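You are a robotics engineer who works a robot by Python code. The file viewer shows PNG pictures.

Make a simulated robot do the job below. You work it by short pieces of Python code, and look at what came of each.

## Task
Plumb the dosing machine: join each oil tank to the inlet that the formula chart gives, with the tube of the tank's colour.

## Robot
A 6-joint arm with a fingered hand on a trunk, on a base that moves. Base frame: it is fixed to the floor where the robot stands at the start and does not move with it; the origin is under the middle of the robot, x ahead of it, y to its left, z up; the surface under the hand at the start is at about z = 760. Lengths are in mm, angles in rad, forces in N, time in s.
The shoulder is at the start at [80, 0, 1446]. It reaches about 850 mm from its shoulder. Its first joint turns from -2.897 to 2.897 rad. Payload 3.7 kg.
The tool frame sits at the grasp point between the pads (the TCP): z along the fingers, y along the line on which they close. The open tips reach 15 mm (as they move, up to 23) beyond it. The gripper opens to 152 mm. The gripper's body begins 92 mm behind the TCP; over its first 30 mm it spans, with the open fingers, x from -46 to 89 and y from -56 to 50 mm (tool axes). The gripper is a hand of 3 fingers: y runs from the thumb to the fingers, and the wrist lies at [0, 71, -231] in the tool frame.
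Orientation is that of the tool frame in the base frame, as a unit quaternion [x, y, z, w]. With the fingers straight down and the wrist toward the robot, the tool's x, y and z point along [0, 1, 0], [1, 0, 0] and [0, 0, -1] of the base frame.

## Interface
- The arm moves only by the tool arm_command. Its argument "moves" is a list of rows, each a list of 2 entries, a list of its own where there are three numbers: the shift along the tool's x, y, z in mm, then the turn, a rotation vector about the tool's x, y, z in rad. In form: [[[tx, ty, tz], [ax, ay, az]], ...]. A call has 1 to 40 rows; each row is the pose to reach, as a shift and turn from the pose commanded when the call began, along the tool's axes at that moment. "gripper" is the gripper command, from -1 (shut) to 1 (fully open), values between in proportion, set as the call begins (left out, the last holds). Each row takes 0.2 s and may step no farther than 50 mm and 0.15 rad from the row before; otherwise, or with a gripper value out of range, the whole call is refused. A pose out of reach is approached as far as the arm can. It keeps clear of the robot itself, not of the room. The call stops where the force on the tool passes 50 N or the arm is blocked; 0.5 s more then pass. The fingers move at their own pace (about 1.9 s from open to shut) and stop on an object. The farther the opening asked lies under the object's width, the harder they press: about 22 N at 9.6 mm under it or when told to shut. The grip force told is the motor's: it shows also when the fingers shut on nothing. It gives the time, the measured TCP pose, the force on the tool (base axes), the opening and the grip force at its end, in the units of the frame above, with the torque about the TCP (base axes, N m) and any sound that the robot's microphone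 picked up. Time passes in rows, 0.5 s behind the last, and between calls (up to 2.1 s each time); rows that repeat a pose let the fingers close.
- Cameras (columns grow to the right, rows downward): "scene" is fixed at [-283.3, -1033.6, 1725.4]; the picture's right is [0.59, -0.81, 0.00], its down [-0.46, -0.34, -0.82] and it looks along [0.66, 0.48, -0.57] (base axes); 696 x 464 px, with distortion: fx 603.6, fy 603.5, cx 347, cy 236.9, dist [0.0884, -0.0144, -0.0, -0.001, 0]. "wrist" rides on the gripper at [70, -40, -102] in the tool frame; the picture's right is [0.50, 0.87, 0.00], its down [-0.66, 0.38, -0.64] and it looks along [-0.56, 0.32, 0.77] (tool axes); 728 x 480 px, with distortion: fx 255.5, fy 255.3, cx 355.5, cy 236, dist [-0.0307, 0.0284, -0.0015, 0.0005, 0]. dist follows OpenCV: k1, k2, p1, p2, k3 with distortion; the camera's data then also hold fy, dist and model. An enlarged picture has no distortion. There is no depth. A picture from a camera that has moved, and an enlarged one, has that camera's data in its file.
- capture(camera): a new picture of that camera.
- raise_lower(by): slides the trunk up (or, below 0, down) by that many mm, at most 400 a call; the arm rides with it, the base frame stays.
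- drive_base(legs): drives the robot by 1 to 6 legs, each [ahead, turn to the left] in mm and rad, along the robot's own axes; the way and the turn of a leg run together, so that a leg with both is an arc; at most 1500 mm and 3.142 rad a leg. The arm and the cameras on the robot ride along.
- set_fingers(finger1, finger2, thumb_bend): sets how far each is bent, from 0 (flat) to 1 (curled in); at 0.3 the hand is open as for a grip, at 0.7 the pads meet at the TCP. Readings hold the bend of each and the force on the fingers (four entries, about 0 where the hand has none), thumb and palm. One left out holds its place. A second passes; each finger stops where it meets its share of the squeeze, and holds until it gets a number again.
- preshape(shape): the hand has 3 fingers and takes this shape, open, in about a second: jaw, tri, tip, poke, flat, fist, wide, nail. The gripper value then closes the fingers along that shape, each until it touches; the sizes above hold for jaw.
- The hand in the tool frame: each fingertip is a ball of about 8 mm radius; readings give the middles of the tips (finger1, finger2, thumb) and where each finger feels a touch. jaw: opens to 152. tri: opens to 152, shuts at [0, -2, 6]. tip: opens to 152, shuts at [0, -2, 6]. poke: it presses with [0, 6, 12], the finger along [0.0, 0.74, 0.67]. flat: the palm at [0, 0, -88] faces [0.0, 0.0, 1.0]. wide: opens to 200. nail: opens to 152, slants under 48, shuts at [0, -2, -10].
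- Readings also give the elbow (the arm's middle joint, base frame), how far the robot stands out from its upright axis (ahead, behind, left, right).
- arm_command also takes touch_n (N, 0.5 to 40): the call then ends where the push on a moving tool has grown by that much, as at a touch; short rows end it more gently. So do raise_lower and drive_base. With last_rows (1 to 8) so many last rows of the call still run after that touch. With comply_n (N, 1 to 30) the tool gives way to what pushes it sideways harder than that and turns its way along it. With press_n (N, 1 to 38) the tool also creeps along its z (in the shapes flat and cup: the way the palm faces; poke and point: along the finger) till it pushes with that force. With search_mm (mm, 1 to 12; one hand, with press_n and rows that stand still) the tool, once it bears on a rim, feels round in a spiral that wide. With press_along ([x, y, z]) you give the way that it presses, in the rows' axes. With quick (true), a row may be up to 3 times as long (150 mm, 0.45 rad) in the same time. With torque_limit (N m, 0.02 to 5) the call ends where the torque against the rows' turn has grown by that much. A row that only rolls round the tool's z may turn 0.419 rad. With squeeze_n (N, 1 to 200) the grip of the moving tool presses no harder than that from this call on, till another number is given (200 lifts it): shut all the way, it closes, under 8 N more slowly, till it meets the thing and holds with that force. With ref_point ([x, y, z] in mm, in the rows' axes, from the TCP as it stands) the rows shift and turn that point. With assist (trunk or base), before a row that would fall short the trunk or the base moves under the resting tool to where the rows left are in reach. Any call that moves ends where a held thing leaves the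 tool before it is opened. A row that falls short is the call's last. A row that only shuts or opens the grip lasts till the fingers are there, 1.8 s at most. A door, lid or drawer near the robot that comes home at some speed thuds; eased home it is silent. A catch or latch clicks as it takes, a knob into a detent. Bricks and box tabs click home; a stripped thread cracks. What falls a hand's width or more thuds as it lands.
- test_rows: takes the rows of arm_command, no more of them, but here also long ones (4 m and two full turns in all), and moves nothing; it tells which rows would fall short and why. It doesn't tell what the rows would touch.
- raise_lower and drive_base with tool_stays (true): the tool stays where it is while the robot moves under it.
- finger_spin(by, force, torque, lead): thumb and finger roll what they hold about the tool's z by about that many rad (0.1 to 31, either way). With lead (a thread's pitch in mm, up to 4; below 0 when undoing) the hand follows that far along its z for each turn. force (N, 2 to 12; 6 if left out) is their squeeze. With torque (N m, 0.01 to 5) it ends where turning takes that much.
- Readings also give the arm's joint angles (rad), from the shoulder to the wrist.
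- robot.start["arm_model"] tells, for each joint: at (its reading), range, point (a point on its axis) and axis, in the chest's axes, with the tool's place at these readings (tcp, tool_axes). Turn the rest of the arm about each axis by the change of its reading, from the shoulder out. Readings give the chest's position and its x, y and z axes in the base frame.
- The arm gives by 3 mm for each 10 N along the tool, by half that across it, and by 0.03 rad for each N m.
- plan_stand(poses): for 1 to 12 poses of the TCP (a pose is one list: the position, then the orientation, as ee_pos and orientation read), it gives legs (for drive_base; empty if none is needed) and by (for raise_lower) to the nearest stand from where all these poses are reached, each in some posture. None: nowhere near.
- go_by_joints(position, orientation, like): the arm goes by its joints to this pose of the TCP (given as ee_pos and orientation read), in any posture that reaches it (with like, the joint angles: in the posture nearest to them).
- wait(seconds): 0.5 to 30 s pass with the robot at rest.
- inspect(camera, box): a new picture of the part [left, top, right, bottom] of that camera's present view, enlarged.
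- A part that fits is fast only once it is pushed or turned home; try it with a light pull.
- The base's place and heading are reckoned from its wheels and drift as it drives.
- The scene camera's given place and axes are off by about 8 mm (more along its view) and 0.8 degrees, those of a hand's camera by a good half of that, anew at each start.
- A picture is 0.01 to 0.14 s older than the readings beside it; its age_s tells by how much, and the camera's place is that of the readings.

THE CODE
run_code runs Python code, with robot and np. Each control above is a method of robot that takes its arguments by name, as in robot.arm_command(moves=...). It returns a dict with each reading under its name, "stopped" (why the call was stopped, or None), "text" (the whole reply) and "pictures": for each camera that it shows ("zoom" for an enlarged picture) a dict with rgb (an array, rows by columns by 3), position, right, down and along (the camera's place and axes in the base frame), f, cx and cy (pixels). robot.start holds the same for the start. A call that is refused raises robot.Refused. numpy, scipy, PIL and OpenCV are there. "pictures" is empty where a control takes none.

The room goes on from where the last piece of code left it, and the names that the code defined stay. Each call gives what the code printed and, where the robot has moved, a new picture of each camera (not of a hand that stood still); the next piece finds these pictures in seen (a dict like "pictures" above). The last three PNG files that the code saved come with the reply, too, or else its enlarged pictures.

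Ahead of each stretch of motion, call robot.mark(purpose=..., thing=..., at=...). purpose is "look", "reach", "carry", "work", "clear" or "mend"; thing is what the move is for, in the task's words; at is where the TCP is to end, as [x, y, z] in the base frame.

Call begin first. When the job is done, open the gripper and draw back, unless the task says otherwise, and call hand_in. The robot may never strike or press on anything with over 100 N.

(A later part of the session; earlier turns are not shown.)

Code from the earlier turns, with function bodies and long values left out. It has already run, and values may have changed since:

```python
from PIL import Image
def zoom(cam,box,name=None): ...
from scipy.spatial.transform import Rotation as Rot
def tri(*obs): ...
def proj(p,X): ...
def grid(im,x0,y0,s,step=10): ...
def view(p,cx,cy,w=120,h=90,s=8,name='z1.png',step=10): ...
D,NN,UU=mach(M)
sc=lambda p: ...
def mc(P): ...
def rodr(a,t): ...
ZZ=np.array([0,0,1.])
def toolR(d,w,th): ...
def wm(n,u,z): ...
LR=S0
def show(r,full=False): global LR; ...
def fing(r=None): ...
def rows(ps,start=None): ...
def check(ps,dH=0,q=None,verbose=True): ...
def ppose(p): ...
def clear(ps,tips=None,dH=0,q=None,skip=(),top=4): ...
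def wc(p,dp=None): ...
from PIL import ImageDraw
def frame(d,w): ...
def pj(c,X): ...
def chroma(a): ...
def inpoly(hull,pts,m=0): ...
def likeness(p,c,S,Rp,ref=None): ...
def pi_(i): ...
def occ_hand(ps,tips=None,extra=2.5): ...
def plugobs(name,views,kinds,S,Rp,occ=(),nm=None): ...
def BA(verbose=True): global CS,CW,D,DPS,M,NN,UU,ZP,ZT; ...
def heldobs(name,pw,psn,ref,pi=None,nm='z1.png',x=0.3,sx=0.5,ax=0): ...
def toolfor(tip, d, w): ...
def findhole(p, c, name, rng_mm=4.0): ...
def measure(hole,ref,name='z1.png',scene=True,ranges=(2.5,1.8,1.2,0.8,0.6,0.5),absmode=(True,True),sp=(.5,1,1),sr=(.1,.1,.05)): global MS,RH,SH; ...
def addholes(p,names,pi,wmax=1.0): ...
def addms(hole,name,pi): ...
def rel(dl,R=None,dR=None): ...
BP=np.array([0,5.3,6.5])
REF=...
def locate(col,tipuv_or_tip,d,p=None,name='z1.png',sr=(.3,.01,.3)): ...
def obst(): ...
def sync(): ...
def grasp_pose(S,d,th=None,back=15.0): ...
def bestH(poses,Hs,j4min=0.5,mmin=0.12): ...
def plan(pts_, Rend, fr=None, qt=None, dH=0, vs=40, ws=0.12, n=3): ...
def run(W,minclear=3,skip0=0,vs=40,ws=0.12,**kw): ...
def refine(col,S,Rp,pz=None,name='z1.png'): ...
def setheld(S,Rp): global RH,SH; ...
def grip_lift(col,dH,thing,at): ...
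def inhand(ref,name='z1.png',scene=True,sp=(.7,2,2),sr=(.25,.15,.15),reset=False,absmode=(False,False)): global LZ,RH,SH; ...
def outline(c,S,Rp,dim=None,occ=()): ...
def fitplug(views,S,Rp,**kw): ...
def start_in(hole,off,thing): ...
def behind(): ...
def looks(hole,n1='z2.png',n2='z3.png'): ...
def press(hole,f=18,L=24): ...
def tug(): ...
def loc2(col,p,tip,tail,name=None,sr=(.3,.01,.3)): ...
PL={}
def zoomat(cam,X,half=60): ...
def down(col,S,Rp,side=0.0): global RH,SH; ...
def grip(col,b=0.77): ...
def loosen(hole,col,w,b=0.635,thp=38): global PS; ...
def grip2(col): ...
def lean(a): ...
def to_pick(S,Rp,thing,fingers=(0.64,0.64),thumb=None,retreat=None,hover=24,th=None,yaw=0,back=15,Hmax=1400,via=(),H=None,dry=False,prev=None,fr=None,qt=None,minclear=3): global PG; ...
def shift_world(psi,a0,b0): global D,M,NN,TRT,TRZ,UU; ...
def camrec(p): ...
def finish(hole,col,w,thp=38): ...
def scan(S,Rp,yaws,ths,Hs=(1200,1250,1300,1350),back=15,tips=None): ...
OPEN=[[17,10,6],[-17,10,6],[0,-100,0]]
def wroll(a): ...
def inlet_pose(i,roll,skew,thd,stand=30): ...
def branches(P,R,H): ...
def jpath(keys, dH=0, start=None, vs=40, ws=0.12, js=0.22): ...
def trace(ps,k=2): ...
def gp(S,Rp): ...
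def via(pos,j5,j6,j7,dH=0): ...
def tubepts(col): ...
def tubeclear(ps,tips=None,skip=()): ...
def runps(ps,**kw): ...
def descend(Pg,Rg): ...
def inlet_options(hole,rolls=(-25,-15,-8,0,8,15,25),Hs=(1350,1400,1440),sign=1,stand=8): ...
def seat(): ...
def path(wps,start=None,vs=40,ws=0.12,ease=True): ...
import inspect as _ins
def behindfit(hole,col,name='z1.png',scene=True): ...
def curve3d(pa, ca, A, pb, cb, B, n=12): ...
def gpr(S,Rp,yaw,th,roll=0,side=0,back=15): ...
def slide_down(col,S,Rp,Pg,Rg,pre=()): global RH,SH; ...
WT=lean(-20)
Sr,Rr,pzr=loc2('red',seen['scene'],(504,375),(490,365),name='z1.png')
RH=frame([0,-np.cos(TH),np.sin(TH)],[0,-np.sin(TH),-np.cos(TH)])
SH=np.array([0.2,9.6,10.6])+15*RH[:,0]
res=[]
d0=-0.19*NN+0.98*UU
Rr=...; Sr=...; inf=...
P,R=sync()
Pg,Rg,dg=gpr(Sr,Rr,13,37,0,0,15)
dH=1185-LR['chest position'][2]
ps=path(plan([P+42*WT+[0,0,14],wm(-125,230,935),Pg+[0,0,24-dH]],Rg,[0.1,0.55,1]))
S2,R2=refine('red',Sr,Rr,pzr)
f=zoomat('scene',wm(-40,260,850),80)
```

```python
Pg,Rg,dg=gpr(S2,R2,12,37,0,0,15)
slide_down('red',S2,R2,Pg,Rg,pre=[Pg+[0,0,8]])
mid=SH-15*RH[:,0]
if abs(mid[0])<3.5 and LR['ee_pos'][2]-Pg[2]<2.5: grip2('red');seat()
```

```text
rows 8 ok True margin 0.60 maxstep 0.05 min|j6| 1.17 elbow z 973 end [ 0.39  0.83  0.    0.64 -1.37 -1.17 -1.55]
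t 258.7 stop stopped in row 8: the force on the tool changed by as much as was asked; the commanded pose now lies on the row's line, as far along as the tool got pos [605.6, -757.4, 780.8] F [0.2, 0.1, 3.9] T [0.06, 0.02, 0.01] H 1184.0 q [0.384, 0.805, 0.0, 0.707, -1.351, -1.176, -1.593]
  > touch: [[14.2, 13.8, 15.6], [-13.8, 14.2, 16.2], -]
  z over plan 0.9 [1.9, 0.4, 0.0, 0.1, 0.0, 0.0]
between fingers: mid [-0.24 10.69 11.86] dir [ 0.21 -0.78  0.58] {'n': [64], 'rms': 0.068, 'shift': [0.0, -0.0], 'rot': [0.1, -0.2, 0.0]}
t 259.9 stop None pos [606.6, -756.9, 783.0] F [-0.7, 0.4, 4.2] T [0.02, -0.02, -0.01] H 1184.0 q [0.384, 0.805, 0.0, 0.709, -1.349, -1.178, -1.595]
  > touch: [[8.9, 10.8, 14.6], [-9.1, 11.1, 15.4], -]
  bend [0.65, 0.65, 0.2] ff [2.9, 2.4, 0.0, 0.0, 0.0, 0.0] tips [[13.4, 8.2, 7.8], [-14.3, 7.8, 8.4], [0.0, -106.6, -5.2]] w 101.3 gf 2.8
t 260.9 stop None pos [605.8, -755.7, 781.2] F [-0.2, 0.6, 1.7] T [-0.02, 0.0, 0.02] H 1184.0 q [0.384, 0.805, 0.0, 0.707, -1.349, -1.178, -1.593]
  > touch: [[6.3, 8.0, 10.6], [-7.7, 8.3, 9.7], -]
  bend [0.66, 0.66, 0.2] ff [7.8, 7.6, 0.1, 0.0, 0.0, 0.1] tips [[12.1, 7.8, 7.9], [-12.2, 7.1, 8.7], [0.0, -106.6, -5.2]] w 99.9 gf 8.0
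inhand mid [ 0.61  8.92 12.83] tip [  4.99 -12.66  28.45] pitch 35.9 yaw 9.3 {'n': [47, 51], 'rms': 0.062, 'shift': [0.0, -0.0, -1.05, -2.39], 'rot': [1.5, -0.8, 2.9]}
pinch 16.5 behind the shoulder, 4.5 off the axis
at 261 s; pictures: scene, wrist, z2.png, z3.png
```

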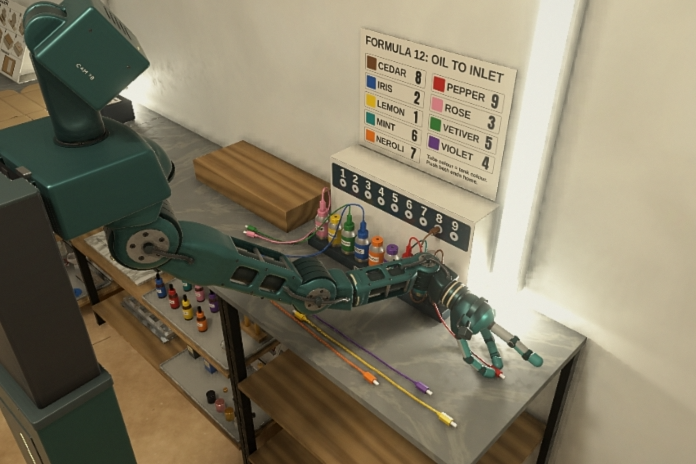

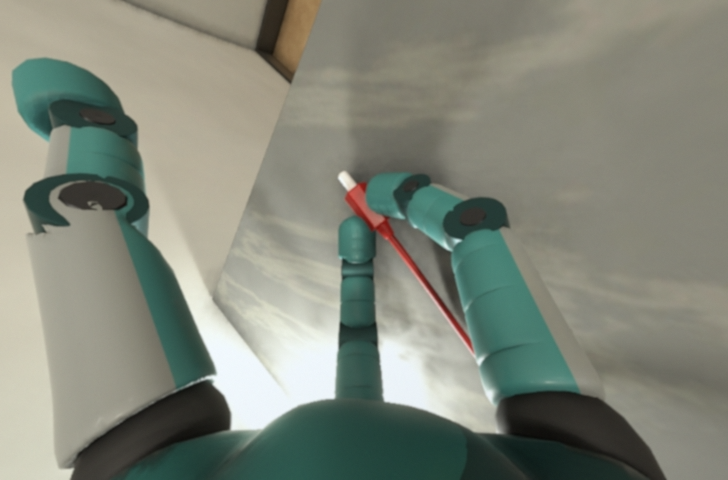

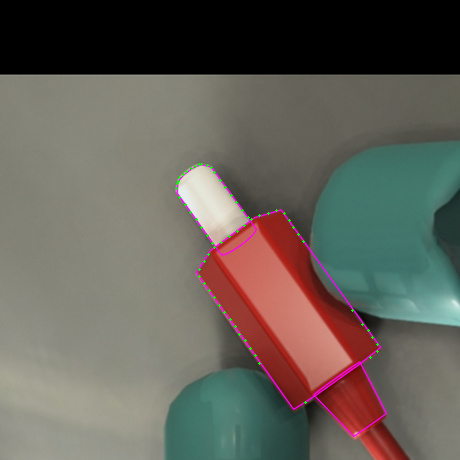

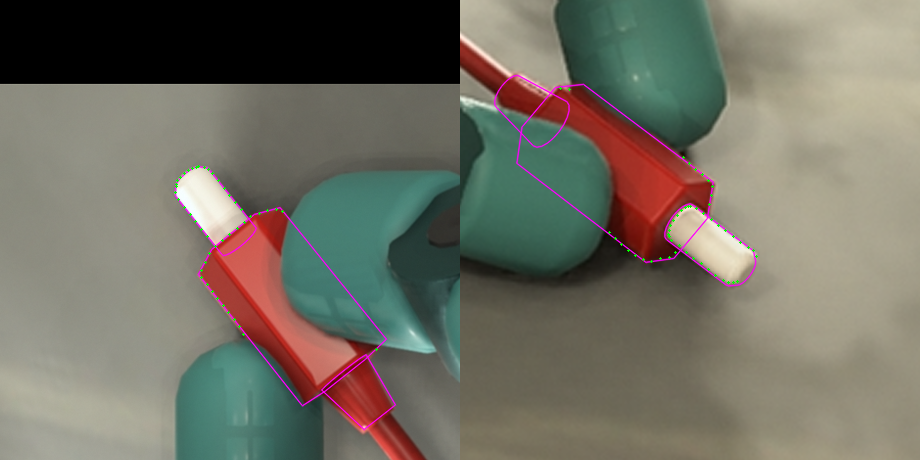

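```python
robot.mark(purpose='carry',thing='red tube plug to inlet 9',at=(D['I8']-35*NN).tolist())
show(robot.raise_lower(by=186));fing()
inhand(REF['red'],name='z3.png');seat()
inlet_options('I8',rolls=(-10,0,10),Hs=(1370,),sign=-1)
WT=wroll(0);Pt,Rt=toolfor(D['I8']-8*NN,NN,WT);print(branches(Pt,Rt,LR['chest position'][2]))
```

```text
t 263.6 stop None pos [604.4, -756.2, 965.6] F [1.5, 0.4, -0.2] T [0.02, -0.02, 0.0] H 1370.3 q [0.384, 0.805, 0.0, 0.698, -1.354, -1.175, -1.585]
  > touch: [[6.8, 7.6, 11.4], [-6.5, 9.2, 10.3], -]
  bend [0.66, 0.66, 0.2] ff [6.1, 6.1, 0.0, 0.0, 0.0, 0.0] tips [[12.1, 7.8, 7.9], [-12.2, 7.1, 8.7], [0.0, -106.6, -5.2]] w 99.9 gf 6.2
inhand mid [ 0.21  9.06 13.64] tip [  3.87 -13.02  28.74] pitch 34.4 yaw 7.8 {'n': [47, 36], 'rms': 0.055, 'shift': [-0.0, -0.0, -1.28, 1.07], 'rot': [-2.0, -1.5, 1.5]}
pinch 16.7 behind the shoulder, 5.3 off the axis
1370 -10 m0.24 [ 0.41  0.44  0.    1.37 -2.39  0.72 -0.93] thumb over top 8 n 109
1370 0 m0.20 [ 0.47  0.48  0.    1.3  -2.24  0.76 -0.91] thumb over top 11 n 109
1370 10 m0.17 [ 0.53  0.52  0.    1.19 -2.08  0.79 -0.91] thumb over top 12 n 109
[array([ 0.47,  0.48,  0.  ,  1.3 ,  0.91, -0.76,  2.23]), array([ 0.47,  0.48,  0.  ,  1.3 , -2.23,  0.76, -0.91])]
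at 264 s; pictures: scene, wrist, z3.png
```

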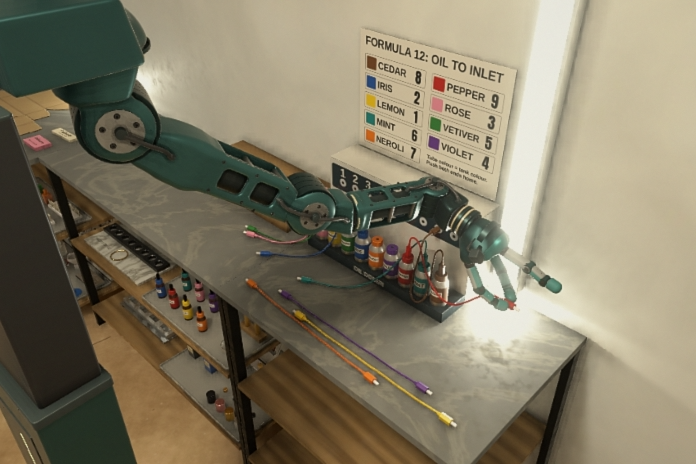

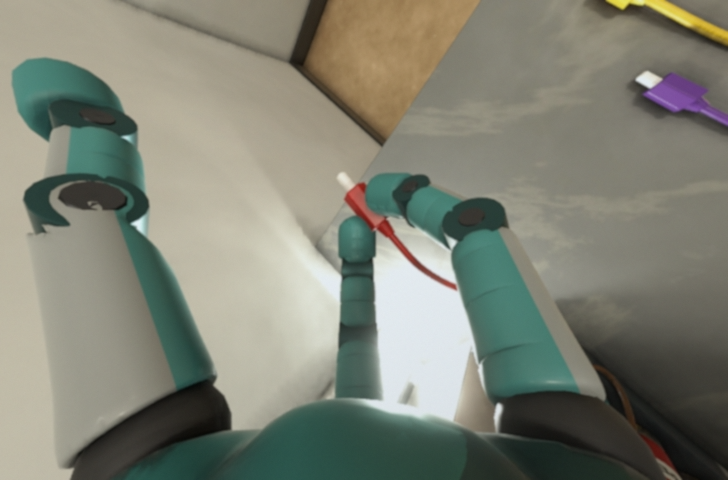

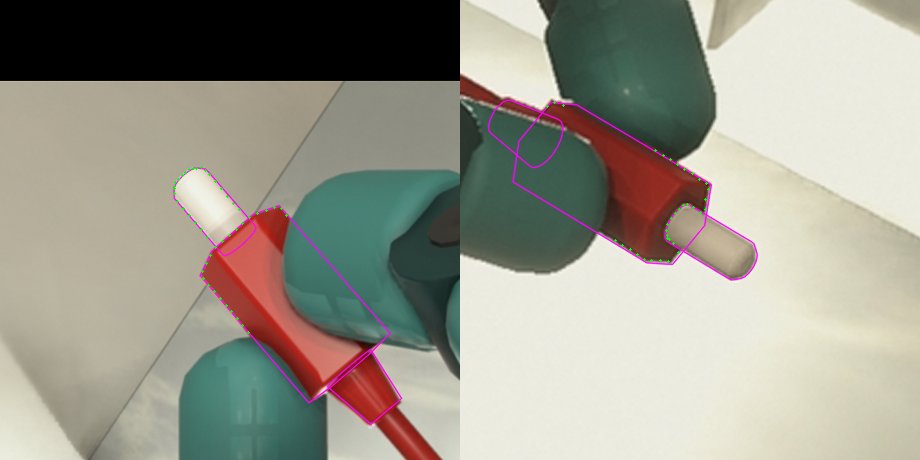

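```python
WT=wroll(-4);Pt,Rt=toolfor(D['I8']-8*NN,NN,WT)
sync();qe=[q for q in branches(Pt,Rt,LR['chest position'][2]) if q[5]>0][0];qs_=np.array(LR['joint angles'])
def mixq(pos,f,qa,qb):
    w=qa+(qb-qa)*f;return via(pos,w[4],w[5],w[6])
keys=[mixq(wm(-60,300,975),0.45,qs_,qe),mixq(Pt-38*NN+14*UU+[0,0,22],0.9,qs_,qe),(Pt-8*NN+[0,0,5],Rt,qe),(Pt,Rt,qe)]
ps,qs=jpath(keys,js=0.16);trace(ps,1);print(np.array(qs)[:,[4,5,6]].round(2).tolist())
clear(ps,top=6);r=robot.test_rows(moves=rows(ps));print(r['text'] if isinstance(r,dict) else r)
```

```text
jpath rows 19 margin 0.19 end [ 0.45  0.46  0.    1.33 -2.3   0.74 -0.92]
[[-71, 393, 195], [-74, 390, 183], [-78, 382, 177], [-82, 372, 176], [-84, 358, 181], [-82, 343, 188], [-78, 327, 198], [-68, 310, 209], [-54, 294, 219], [-41, 277, 226], [-30, 260, 230], [-22, 243, 231], [-16, 226, 229], [-13, 210, 224], [-13, 196, 218], [-10, 185, 211], [3, 180, 204], [17, 176, 197], [25, 176, 192], [25, 176, 192]]
[[-1.38, -1.13, -1.56], [-1.43, -1.03, -1.53], [-1.48, -0.93, -1.5], [-1.53, -0.82, -1.46], [-1.58, -0.72, -1.42], [-1.63, -0.61, -1.39], [-1.69, -0.5, -1.35], [-1.74, -0.38, -1.31], [-1.8, -0.27, -1.27], [-1.86, -0.15, -1.23], [-1.92, -0.02, -1.19], [-1.98, 0.1, -1.15], [-2.04, 0.23, -1.1], [-2.11, 0.36, -1.06], [-2.17, 0.48, -1.01], [-2.23, 0.61, -0.96], [-2.29, 0.71, -0.91], [-2.32, 0.77, -0.89], [-2.3, 0.74, -0.92]]
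  clear [('th6', 'mach', np.float64(12.1), 18), ('f25', 'plugI7', np.float64(12.7), 18), ('th5', 'mach', np.float64(13.2), 18), ('f24', 'plugI7', np.float64(16.2), 18), ('th4', 'mach', np.float64(16.8), 18), ('f26', 'plugI7', np.float64(17.0), 18)]
every row is in reach
fingertips at the last pose, as now bent (base frame): [[731.0, -568.0, 943.0], [731.0, -544.0, 941.0], [818.0, -553.0, 1016.0]]
at 264 s; pictures: scene, wrist
```

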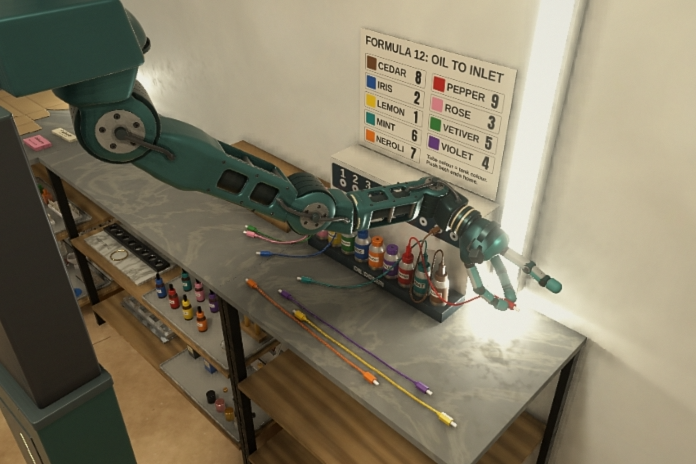

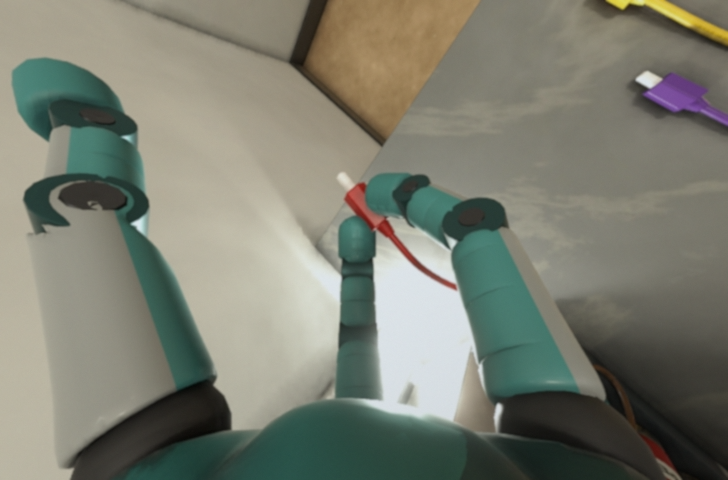

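```python
runps(ps);fing()
off=measure('I8',REF['red'])
```

```text
t 268.0 stop None pos [731.9, -554.4, 951.9] F [-0.4, -0.8, 0.7] T [-0.01, 0.02, -0.01] H 1370.4 q [0.443, 0.463, 0.0, 1.333, -2.306, 0.747, -0.911]
  > touch: [[6.3, 8.0, 11.4], [-7.1, 8.8, 9.9], -]
  bend [0.67, 0.66, 0.2] ff [5.8, 5.7, 0.0, 0.1, 0.0, 0.0] tips [[11.0, 6.4, 7.9], [-12.2, 7.1, 8.7], [0.0, -106.6, -5.2]] w 99.5 gf 5.7
inhand tip [  3.09 -14.11  28.14] pitch 32.2 yaw 6.0 {'n': [45, 7], 'rms': 0.051, 'shift': [0.0, -0.0, 0.36, 1.54], 'rot': [-1.2, -2.2, 1.7]} hole w 0.78 r 3.36 s 0.45 r 3.37
  hole-tip (n,u,z) wrist+pose [ 8.53  2.05 -2.19]
  hole-tip (n,u,z) two views  [ 8.67  2.3  -2.81] skew [0.0, 0.0] [0.5, 0.5]
  plug dir (n,u,z) [ 1.   -0.04  0.03] pose [ 731.68 -554.63  952.78] [731.9, -554.4, 951.9]
at 268 s; pictures: scene, wrist, z1.png
```

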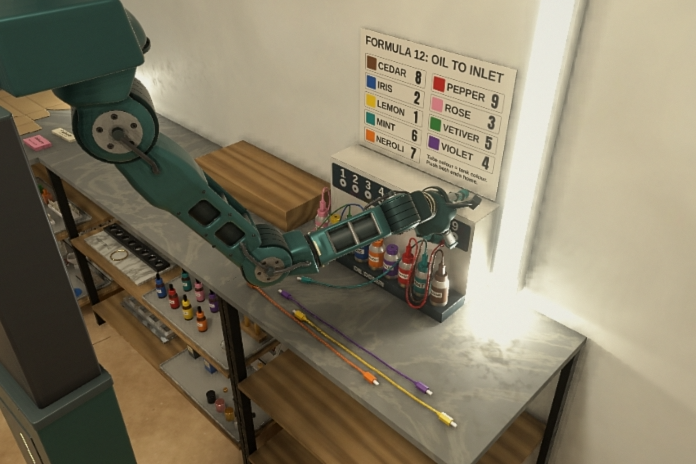

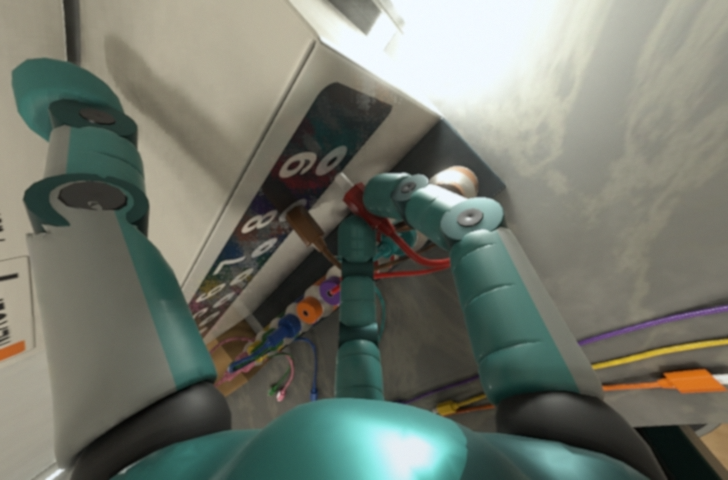

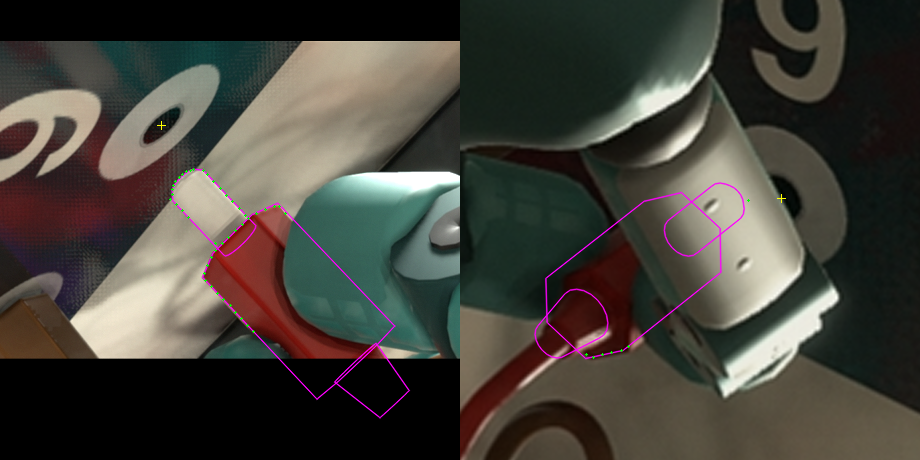

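```python
psn=MS['ps'];uv=pj(sc(psn),D['I8']-22*NN).astype(int);view(psn,uv[0],uv[1],170,130,5,'z2.png',step=10)
print(MS['hs'],MS['ts'],pj(sc(psn),D['I8']))
Pc,Rc=MS['P'],MS['R'];S=Pc+Rc@SH;d_=Rc@RH[:,0]
print('model rear, relief end',pj(sc(psn),S-24*d_),pj(sc(psn),S-32*d_),'tip',pj(sc(psn),S+8*d_))
```

```text
[354.13 232.32] [329.23 237.28] [353.59 232.2 ]
model rear, relief end [281.71 279.69] [269.38 289.46] tip [330.18 241.29]
at 268 s; pictures: z2.png
```

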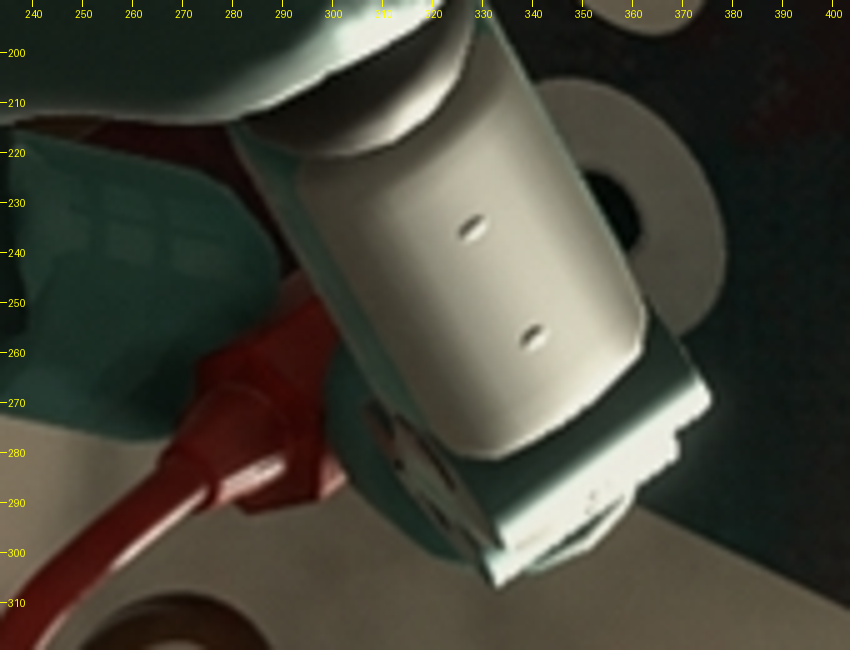

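```python
def remeasure(hole,rear_uv,rel_uv=None):
    pw,psn=MS['pw'],MS['ps'];cw_,cs_=wc(pw),sc(psn);Pc,Rc=MS['P'],MS['R'];S=Pc+Rc@SH;d_=Rc@RH[:,0]
    sh=[np.array(rear_uv)-pj(cs_,S-24*d_)]+([np.array(rel_uv)-pj(cs_,S-32*d_)] if rel_uv else []);sh=np.mean(sh,0)
    mid=S+8*d_;Hh,e1=tri((cw_,MS['hw']),(cs_,MS['hs']));Tt,e2=tri((cw_,pj(cw_,mid)),(cs_,pj(cs_,mid)+sh));off=Hh-(Tt+4*d_)
    print('hole-tip (n,u,z)',np.array([off@NN,off@UU,off[2]]),e1,e2,'Hh-D',mc(Hh)-mc(D[hole]),'Tt-mid',mc(Tt)-mc(mid));return off
off=remeasure('I8',(285.3,275.5),(271.5,285))
```

```text
hole-tip (n,u,z) [ 8.95  1.06 -4.06] [0.0, 0.0] [0.1, 0.1] Hh-D [-1.26  1.09  1.08] Tt-mid [-1.03  1.73  3.38]
at 268 s; pictures: none, as the robot has not moved
```

```python
start_in('I8',off,'red tube plug into inlet 9');
```

```text
t 270.0 stop stopped in row 7: the force on the tool changed by as much as was asked; the commanded pose now lies on the row's line, as far along as the tool got pos [742.4, -558.2, 949.1] F [-1.1, -0.5, -1.0] T [-0.03, 0.04, -0.01] H 1370.6 q [0.435, 0.497, 0.0, 1.262, -2.283, 0.714, -0.944]
  > touch: [[4.9, 7.9, 13.0], [-4.4, 8.5, 11.9], -]
  bend [0.68, 0.68, 0.2] ff [6.3, 5.8, 0.0, 0.1, 0.0, 0.0] tips [[10.4, 5.7, 6.3], [-10.3, 6.5, 6.8], [0.0, -106.6, -5.2]] w 98.7 gf 5.6
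moved 1.1546939829192073 deep by the arm
at 270 s; pictures: scene, wrist, z1.png, z2.png
```

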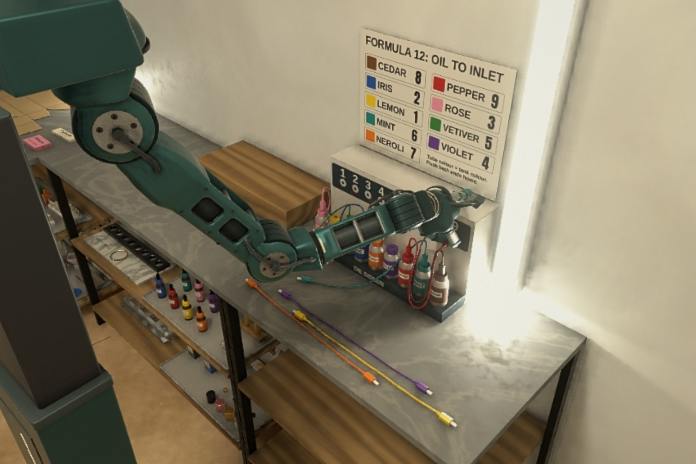

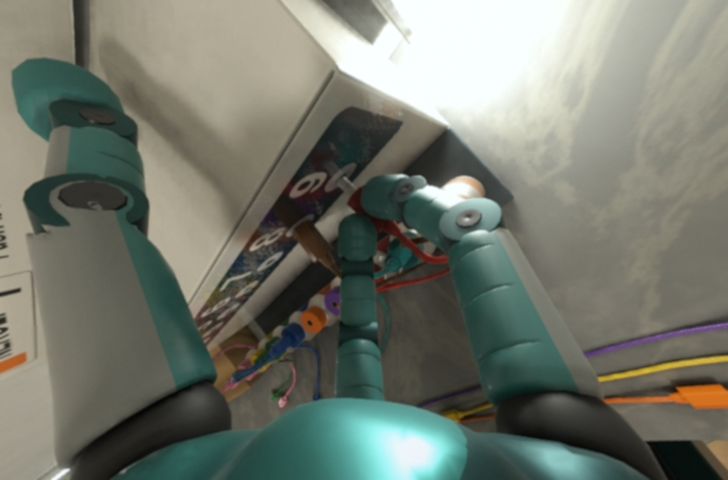

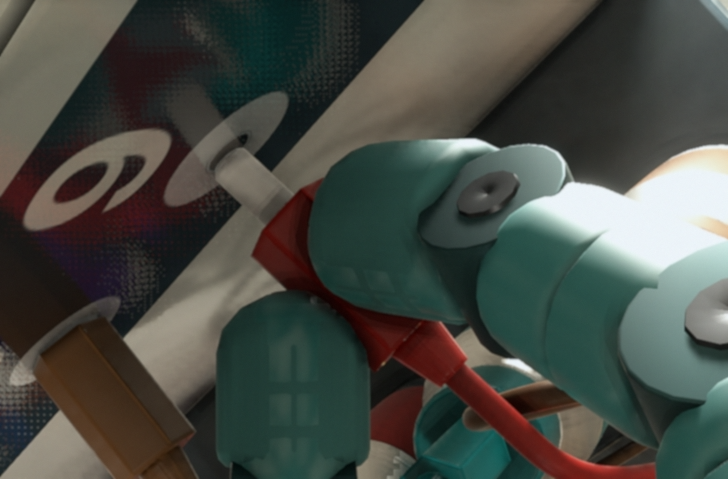

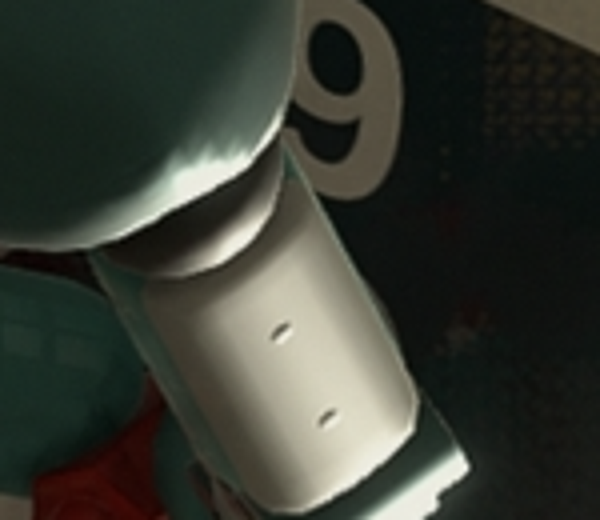

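```python
pw=zoom('wrist',[312,150,382,210]);im=np.clip(pw['rgb'].astype(float)*1.6,0,255).astype(np.uint8)
grid(Image.fromarray(im),0,0,1,50).save('z2.png') if False else Image.fromarray(im).save('z2.png')
inhand(REF['red'],name='z3.png',scene=False);seat()
cw_=wc(pw);Pc,Rc=ppose(pw);S=Pc+Rc@SH;d_=Rc@RH[:,0]
h0=pj(cw_,D['I8']);print('hole',h0,'per mm n',pj(cw_,D['I8']+NN)-h0,'u',pj(cw_,D['I8']+UU)-h0,'z',pj(cw_,D['I8']+ZZ)-h0,'tip',pj(cw_,S+12*d_),'dir',d_@NN,d_@UU,d_[2])
print(mc(S+12*d_)-mc(D['I8']))
```

```text
inhand mid [ 0.7  11.69 13.81] tip [  1.86 -11.62  27.39] pitch 30.2 yaw 2.5 {'n': [35], 'rms': 0.04, 'shift': [-0.0, -0.0], 'rot': [-1.3, -2.2, 3.4]}
pinch 13.9 behind the shoulder, 9.1 off the axis
hole [296.19 205.09] per mm n [ -9.15 -10.62] u [  8.41 -10.12] z [-7.25  1.34] tip [310.49 238.02] dir 0.9931497221277295 -0.09844113528507192 0.0629521431040685
[-1.71 -1.77 -1.91]
at 270 s; pictures: z2.png, z3.png
```

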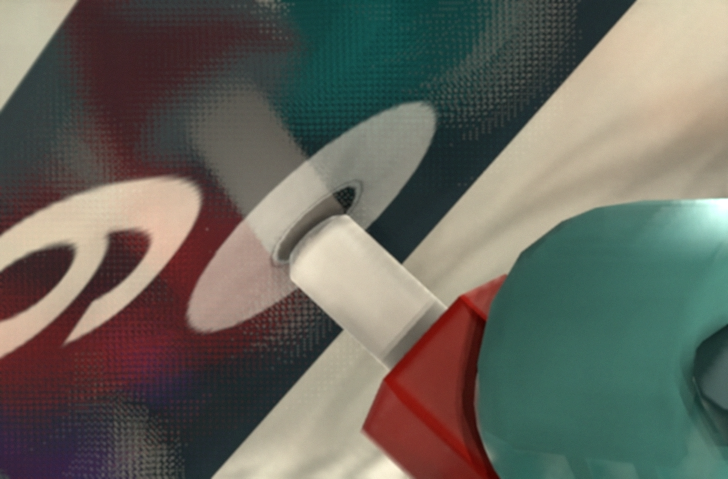

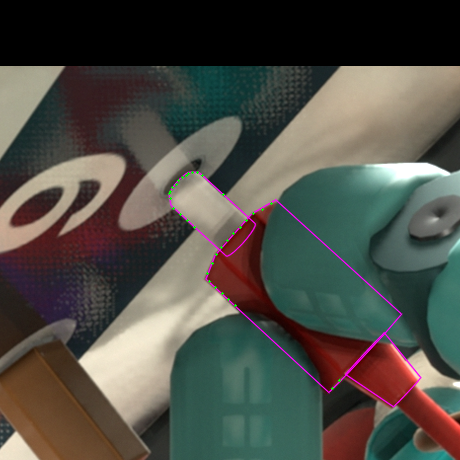

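```python
Pc,Rc=sync();tip=Pc+Rc@(SH+12*RH[:,0]);d_=Rc@RH[:,0]
dt=NN+0.03*ZZ;dt/=np.linalg.norm(dt);ax_=np.cross(d_,dt);Q=Rot.from_rotvec(ax_).as_matrix()
tip2=tip-2.5*NN+1.9*UU+1.8*ZZ;R2_=Q@Rc;P2=tip2-R2_@(SH+12*RH[:,0])
Rm=Rot.from_rotvec(ax_*0.4).as_matrix()@Rc;Pm=tip-2*NN+0.5*UU+0.5*ZZ-Rm@(SH+12*RH[:,0])
ps=[(Pm,Rm),(P2,R2_)];check(ps);clear(ps)
robot.mark(purpose='mend',thing='red tube plug into inlet 9',at=P2.tolist())
show(robot.arm_command(moves=rows(ps)));fing()
def mirror_view(hole,col,name='z2.png',gain=1.7):
    inhand(REF[col],name='z3.png',scene=False);seat()
    c=wc(LZ);Pc,Rc=ppose(LZ);tip=Pc+Rc@(SH+12*RH[:,0])
    base=robot.capture(camera='wrist')['pictures']['wrist'];u,v=proj(wc(base),0.5*(tip+D[hole]))
    pw=zoom('wrist',[int(u-36),int(v-26),int(u+37),int(v+22)]);cw_=wc(pw)
    im=Image.fromarray(np.clip(pw['rgb'].astype(float)*gain,0,255).astype(np.uint8));dr=ImageDraw.Draw(im)
    for x in range(0,728,50): dr.text((x,0),str(x),fill=(255,255,0));dr.line([(x,0),(x,8)],fill=(255,255,0))
    for y in range(0,480,50): dr.text((0,y),str(y),fill=(255,255,0));dr.line([(0,y),(8,y)],fill=(255,255,0))
    im.save(name)
    hw,sw,rw=findhole(pw,cw_,hole);h0=pj(cw_,D[hole]);J=np.stack([pj(cw_,D[hole]+v_)-h0 for v_ in (NN,UU,ZZ)],1)
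    d_=Rc@RH[:,0];print('hole px',hw,sw,rw,'tip px',pj(cw_,tip),'J',J.T.round(2).tolist(),'tip-D',mc(tip)-mc(D[hole]),'dir',np.array([d_@NN,d_@UU,d_[2]]))
    global MV,MS
    MV=dict(pw=pw,c=cw_,hw=hw,J=J,tip=tip,d=d_,P=Pc,R=Rc);MS=dict(P=Pc,R=Rc)
mirror_view('I8','red')
```

```text
rows 2 ok True margin 0.26 maxstep 0.14 min|j6| 0.68 elbow z 1084 end [ 0.4   0.48  0.    1.32 -2.5   0.68 -0.71]
  clear [('f25', 'plugI7', np.float64(8.7), 1), ('f24', 'plugI7', np.float64(8.8), 1), ('th6', 'mach', np.float64(9.4), 0), ('th5', 'mach', np.float64(10.7), 0)]
t 271.2 stop None pos [741.8, -556.7, 950.0] F [0.5, -0.4, -0.2] T [0.0, -0.02, -0.01] H 1369.5 q [0.394, 0.487, 0.0, 1.312, -2.498, 0.681, -0.717]
  > touch: [[4.9, 8.6, 13.0], [-4.9, 8.1, 12.2], -]
  bend [0.68, 0.68, 0.2] ff [6.3, 5.9, 0.0, 0.0, 0.1, 0.0] tips [[10.4, 5.7, 6.3], [-10.3, 6.5, 6.8], [0.0, -106.6, -5.2]] w 98.7 gf 5.6
inhand mid [ 0.36 11.8  14.48] tip [  1.42 -11.42  28.22] pitch 30.6 yaw 2.2 {'n': [34], 'rms': 0.049, 'shift': [-0.0, 0.0], 'rot': [1.3, 0.4, 0.2]}
pinch 14.1 behind the shoulder, 9.7 off the axis
hole px [369.09 255.72] 0.6522039818149382 3.476213877803966 tip px [391.72 278.07] J [[-12.54, -11.8], [9.09, -13.64], [-8.72, 2.26]] tip-D [-2.21 -0.07 -2.55] dir [ 1.   -0.    0.02]
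at 271 s; pictures: scene, wrist, z3.png, z2.png
```

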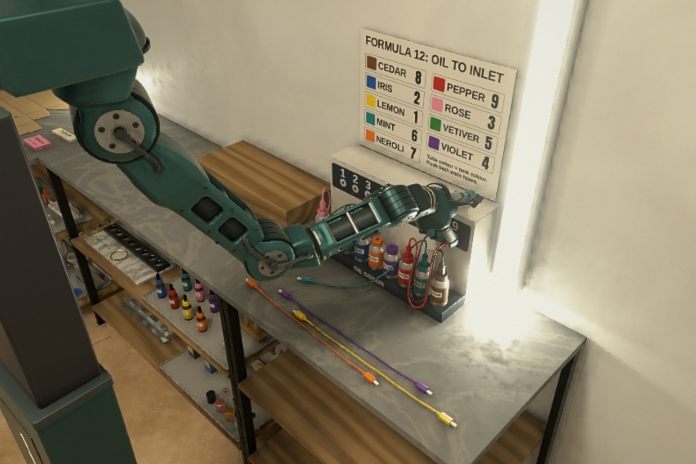

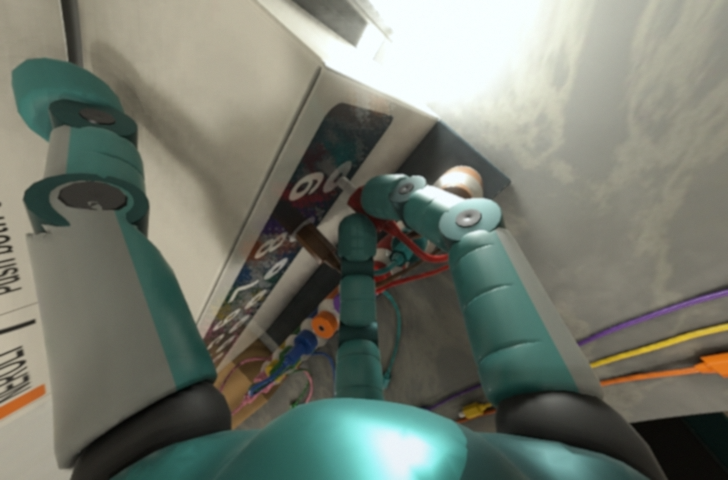

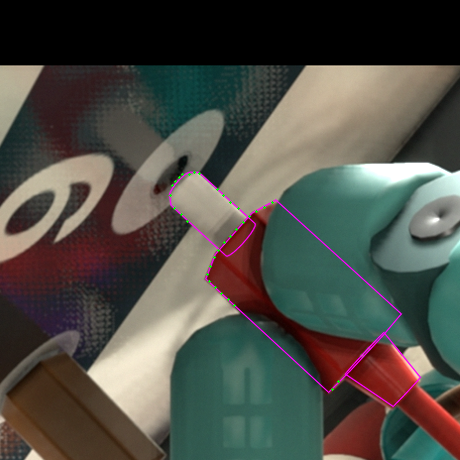

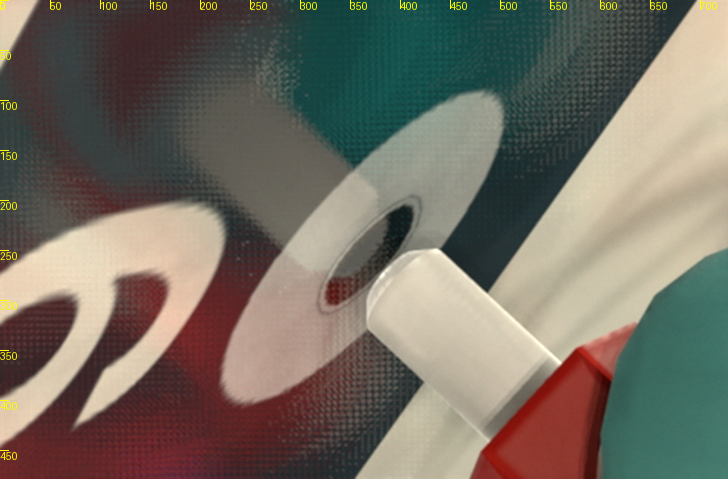

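```python
psn=zoomat('scene',D['I8'],58);cs_=sc(psn)
im=np.clip(psn['rgb'].astype(float)*1.8,0,255).astype(np.uint8);p2=dict(psn);p2['rgb']=im
view(p2,305,265,110,90,8,'z2.png',step=10)
S=MV['P']+MV['R']@SH;d_=MV['d']
print('rear',pj(cs_,S-24*d_),'relief end',pj(cs_,S-32*d_),'tip',pj(cs_,S+12*d_))
print('J',[(pj(cs_,D['I8']+v_)-pj(cs_,D['I8'])).round(2).tolist() for v_ in (NN,UU,ZZ)])
```

```text
rear [293.09 280.82] relief end [280.34 290.08] tip [349.4  239.91]
J [[1.54, -1.07], [2.12, 1.03], [0.25, -2.13]]
at 271 s; pictures: z2.png
```

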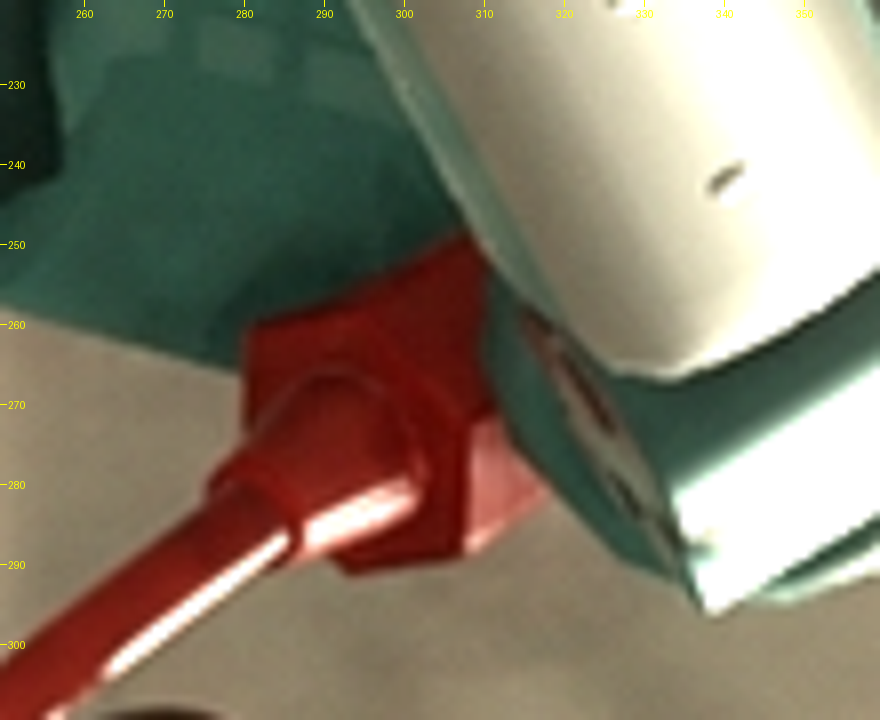

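```python
lat=0.2*UU+0.3*ZZ
robot.mark(purpose='work',thing='red tube plug into inlet 9',at=(MS['P']+9*NN).tolist())
show(robot.arm_command(moves=rel([lat+NN*s for s in (1.2,2.4,3.6,5,6.5,8,9.5,11)]),touch_n=2.8));fing()
f1=zoom('wrist',[300,140,450,260],'z1.png');Pc,Rc=ppose(f1);print('moved',(Pc-MS['P'])@NN)
```

```text
t 273.0 stop stopped in row 7: the force on the tool changed by as much as was asked; the commanded pose now lies on the row's line, as far along as the tool got pos [746.4, -559.3, 953.1] F [0.2, -0.1, -1.0] T [0.02, -0.01, -0.05] H 1369.5 q [0.393, 0.503, 0.0, 1.286, -2.494, 0.67, -0.724]
  > touch: [[4.8, 7.5, 13.4], [-4.8, 9.1, 11.6], -]
  bend [0.68, 0.68, 0.2] ff [6.2, 5.8, 0.0, 0.0, 0.0, 0.0] tips [[10.4, 5.7, 6.3], [-10.3, 6.5, 6.8], [0.0, -106.6, -5.2]] w 98.3 gf 6.0
moved 5.567822867967173
at 273 s; pictures: scene, wrist, z1.png
```

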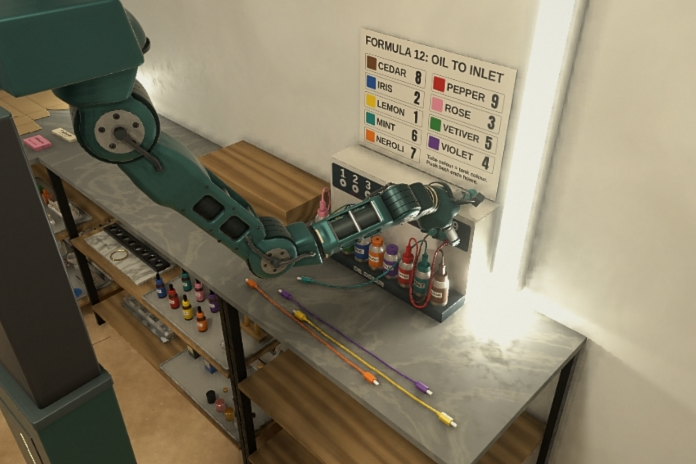

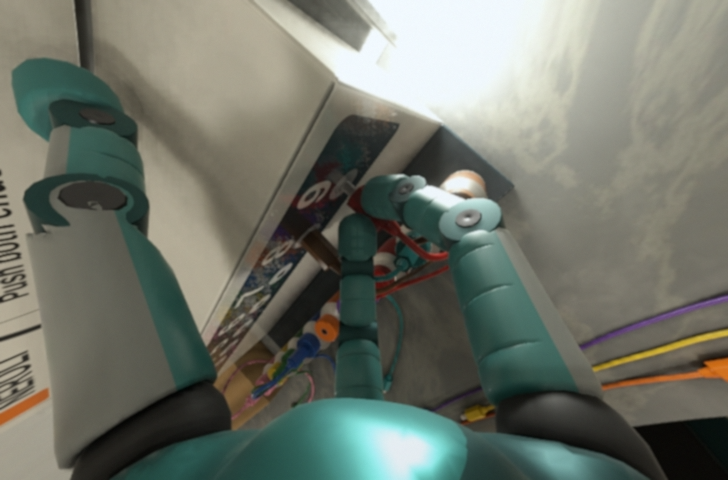

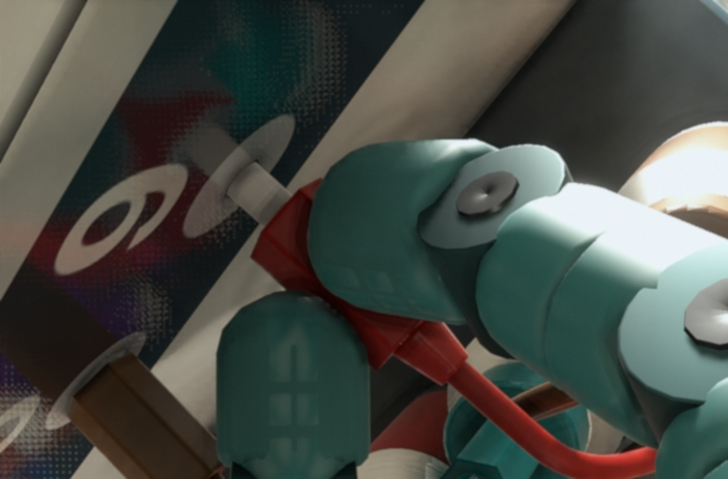

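```python
Pa,Ra=sync()
show(robot.arm_command(moves=rel([NN*s for s in (1.5,3,4.2)],R=Ra),touch_n=4.5));fing()
f1=zoom('wrist',[300,140,450,260],'z1.png');Pc,Rc=ppose(f1);print('moved',(Pc-Pa)@NN)
inhand(REF['red'],name='z3.png',scene=False);seat()
S0=Pc+Rc@SH
for thp in (38,42):
    Rn=toolR(NN,WT,np.radians(thp));Pn=S0-32*NN-Rn@BP
    print(thp,end=' ');ok,q=check([(Pn,Rn),(Pn+14*NN,Rn)]);clear([(Pn,Rn),(Pn+14*NN,Rn)],q=q,top=4,tips=[[9,5,6],[-9,5,6],LR['fingertips'][2]])
```

```text
t 274.4 stop stopped in row 3: the force on the tool changed by as much as was asked; the commanded pose now lies on the row's line, as far along as the tool got pos [748.8, -559.4, 951.8] F [-0.5, -0.2, -0.5] T [0.01, -0.03, 0.01] H 1369.5 q [0.391, 0.51, 0.0, 1.271, -2.491, 0.663, -0.73]
  > touch: [[5.1, 7.7, 12.2], [-5.0, 9.2, 11.5], -]
  bend [0.68, 0.68, 0.2] ff [6.2, 6.0, 0.1, 0.0, 0.0, 0.0] tips [[10.4, 5.7, 6.3], [-10.3, 6.5, 6.8], [0.0, -106.6, -5.2]] w 98.3 gf 6.4
moved 1.3528553282401106
inhand mid [ 0.47 11.84 14.07] tip [  0.96 -11.54  27.57] pitch 30.0 yaw 1.0 {'n': [23], 'rms': 0.06, 'shift': [0.0, -0.0], 'rot': [0.7, -0.7, 1.2]}
pinch 13.8 behind the shoulder, 9.4 off the axis
38 rows 2 ok True margin 0.42 maxstep 0.13 min|j6| 0.51 elbow z 1066 end [ 0.39  0.43  0.    1.3  -2.36  0.51 -0.87]
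  clear [('f24', 'plugI7', np.float64(4.6), 1), ('th6', 'mach', np.float64(7.6), 0), ('th5', 'mach', np.float64(8.1), 0), ('f25', 'plugI7', np.float64(9.1), 1)]
42 rows 2 ok True margin 0.48 maxstep 0.30 min|j6| 0.46 elbow z 1062 end [ 0.4   0.4   0.    1.29 -2.17  0.46 -1.05]
  clear [('f24', 'plugI7', np.float64(5.0), 1), ('f25', 'plugI7', np.float64(9.1), 1), ('th5', 'mach', np.float64(12.9), 0), ('th6', 'mach', np.float64(13.1), 0)]
at 274 s; pictures: scene, wrist, z1.png, z3.png
```

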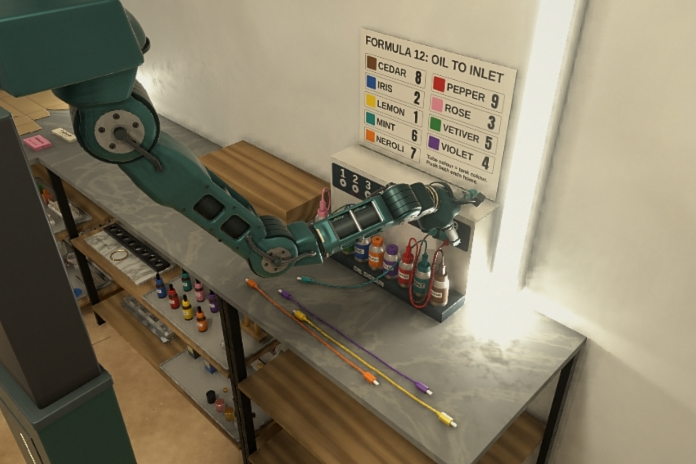

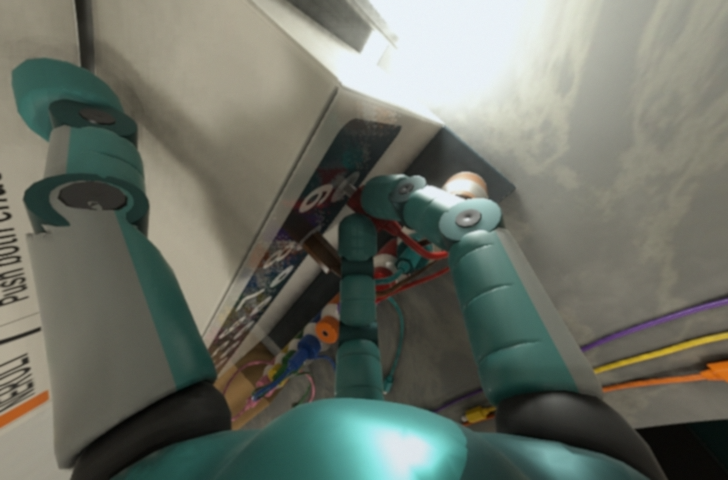

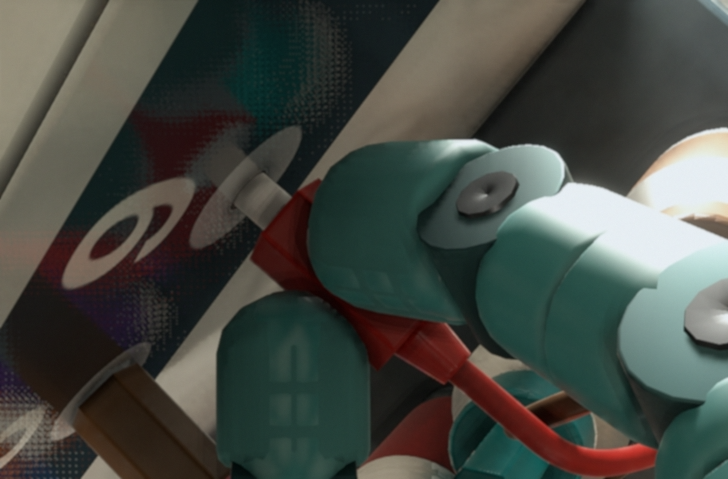

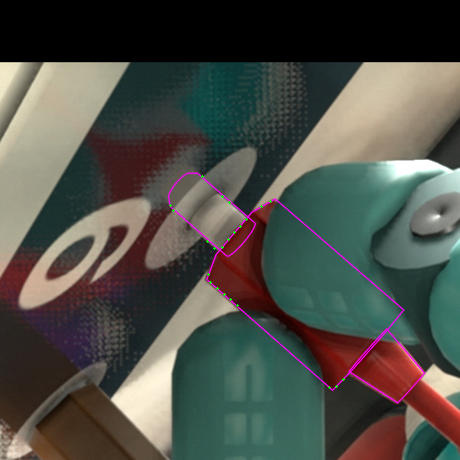

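```python
ok=loosen('I8','red',WT,thp=42);print(ok);fing()
f3=zoom('wrist',[290,130,460,270],'z2.png')
```

```text
t 275.6 stop None pos [748.8, -558.8, 951.3] F [-0.1, -1.0, -0.2] T [-0.02, 0.02, 0.01] H 1369.5 q [0.391, 0.511, 0.0, 1.271, -2.491, 0.665, -0.728]
shoulder-hole [-6.88  0.22 -2.29] moved in hand [-0.03  0.62 -0.46] dir [ 1.   -0.03  0.03] {'n': [45], 'rms': 0.051, 'shift': [-0.0, -0.0], 'rot': [-15.5, 0.0, -0.0]}
True
  bend [0.63, 0.63, 0.2] ff [0.1, 0.0, 0.0, 0.0, 0.1, 0.0] tips [[18.0, 10.6, 6.3], [-17.6, 10.5, 6.3], [0.0, -106.6, -5.2]] w 104.3 gf 0.2
at 276 s; pictures: scene, wrist, z1.png, z2.png
```

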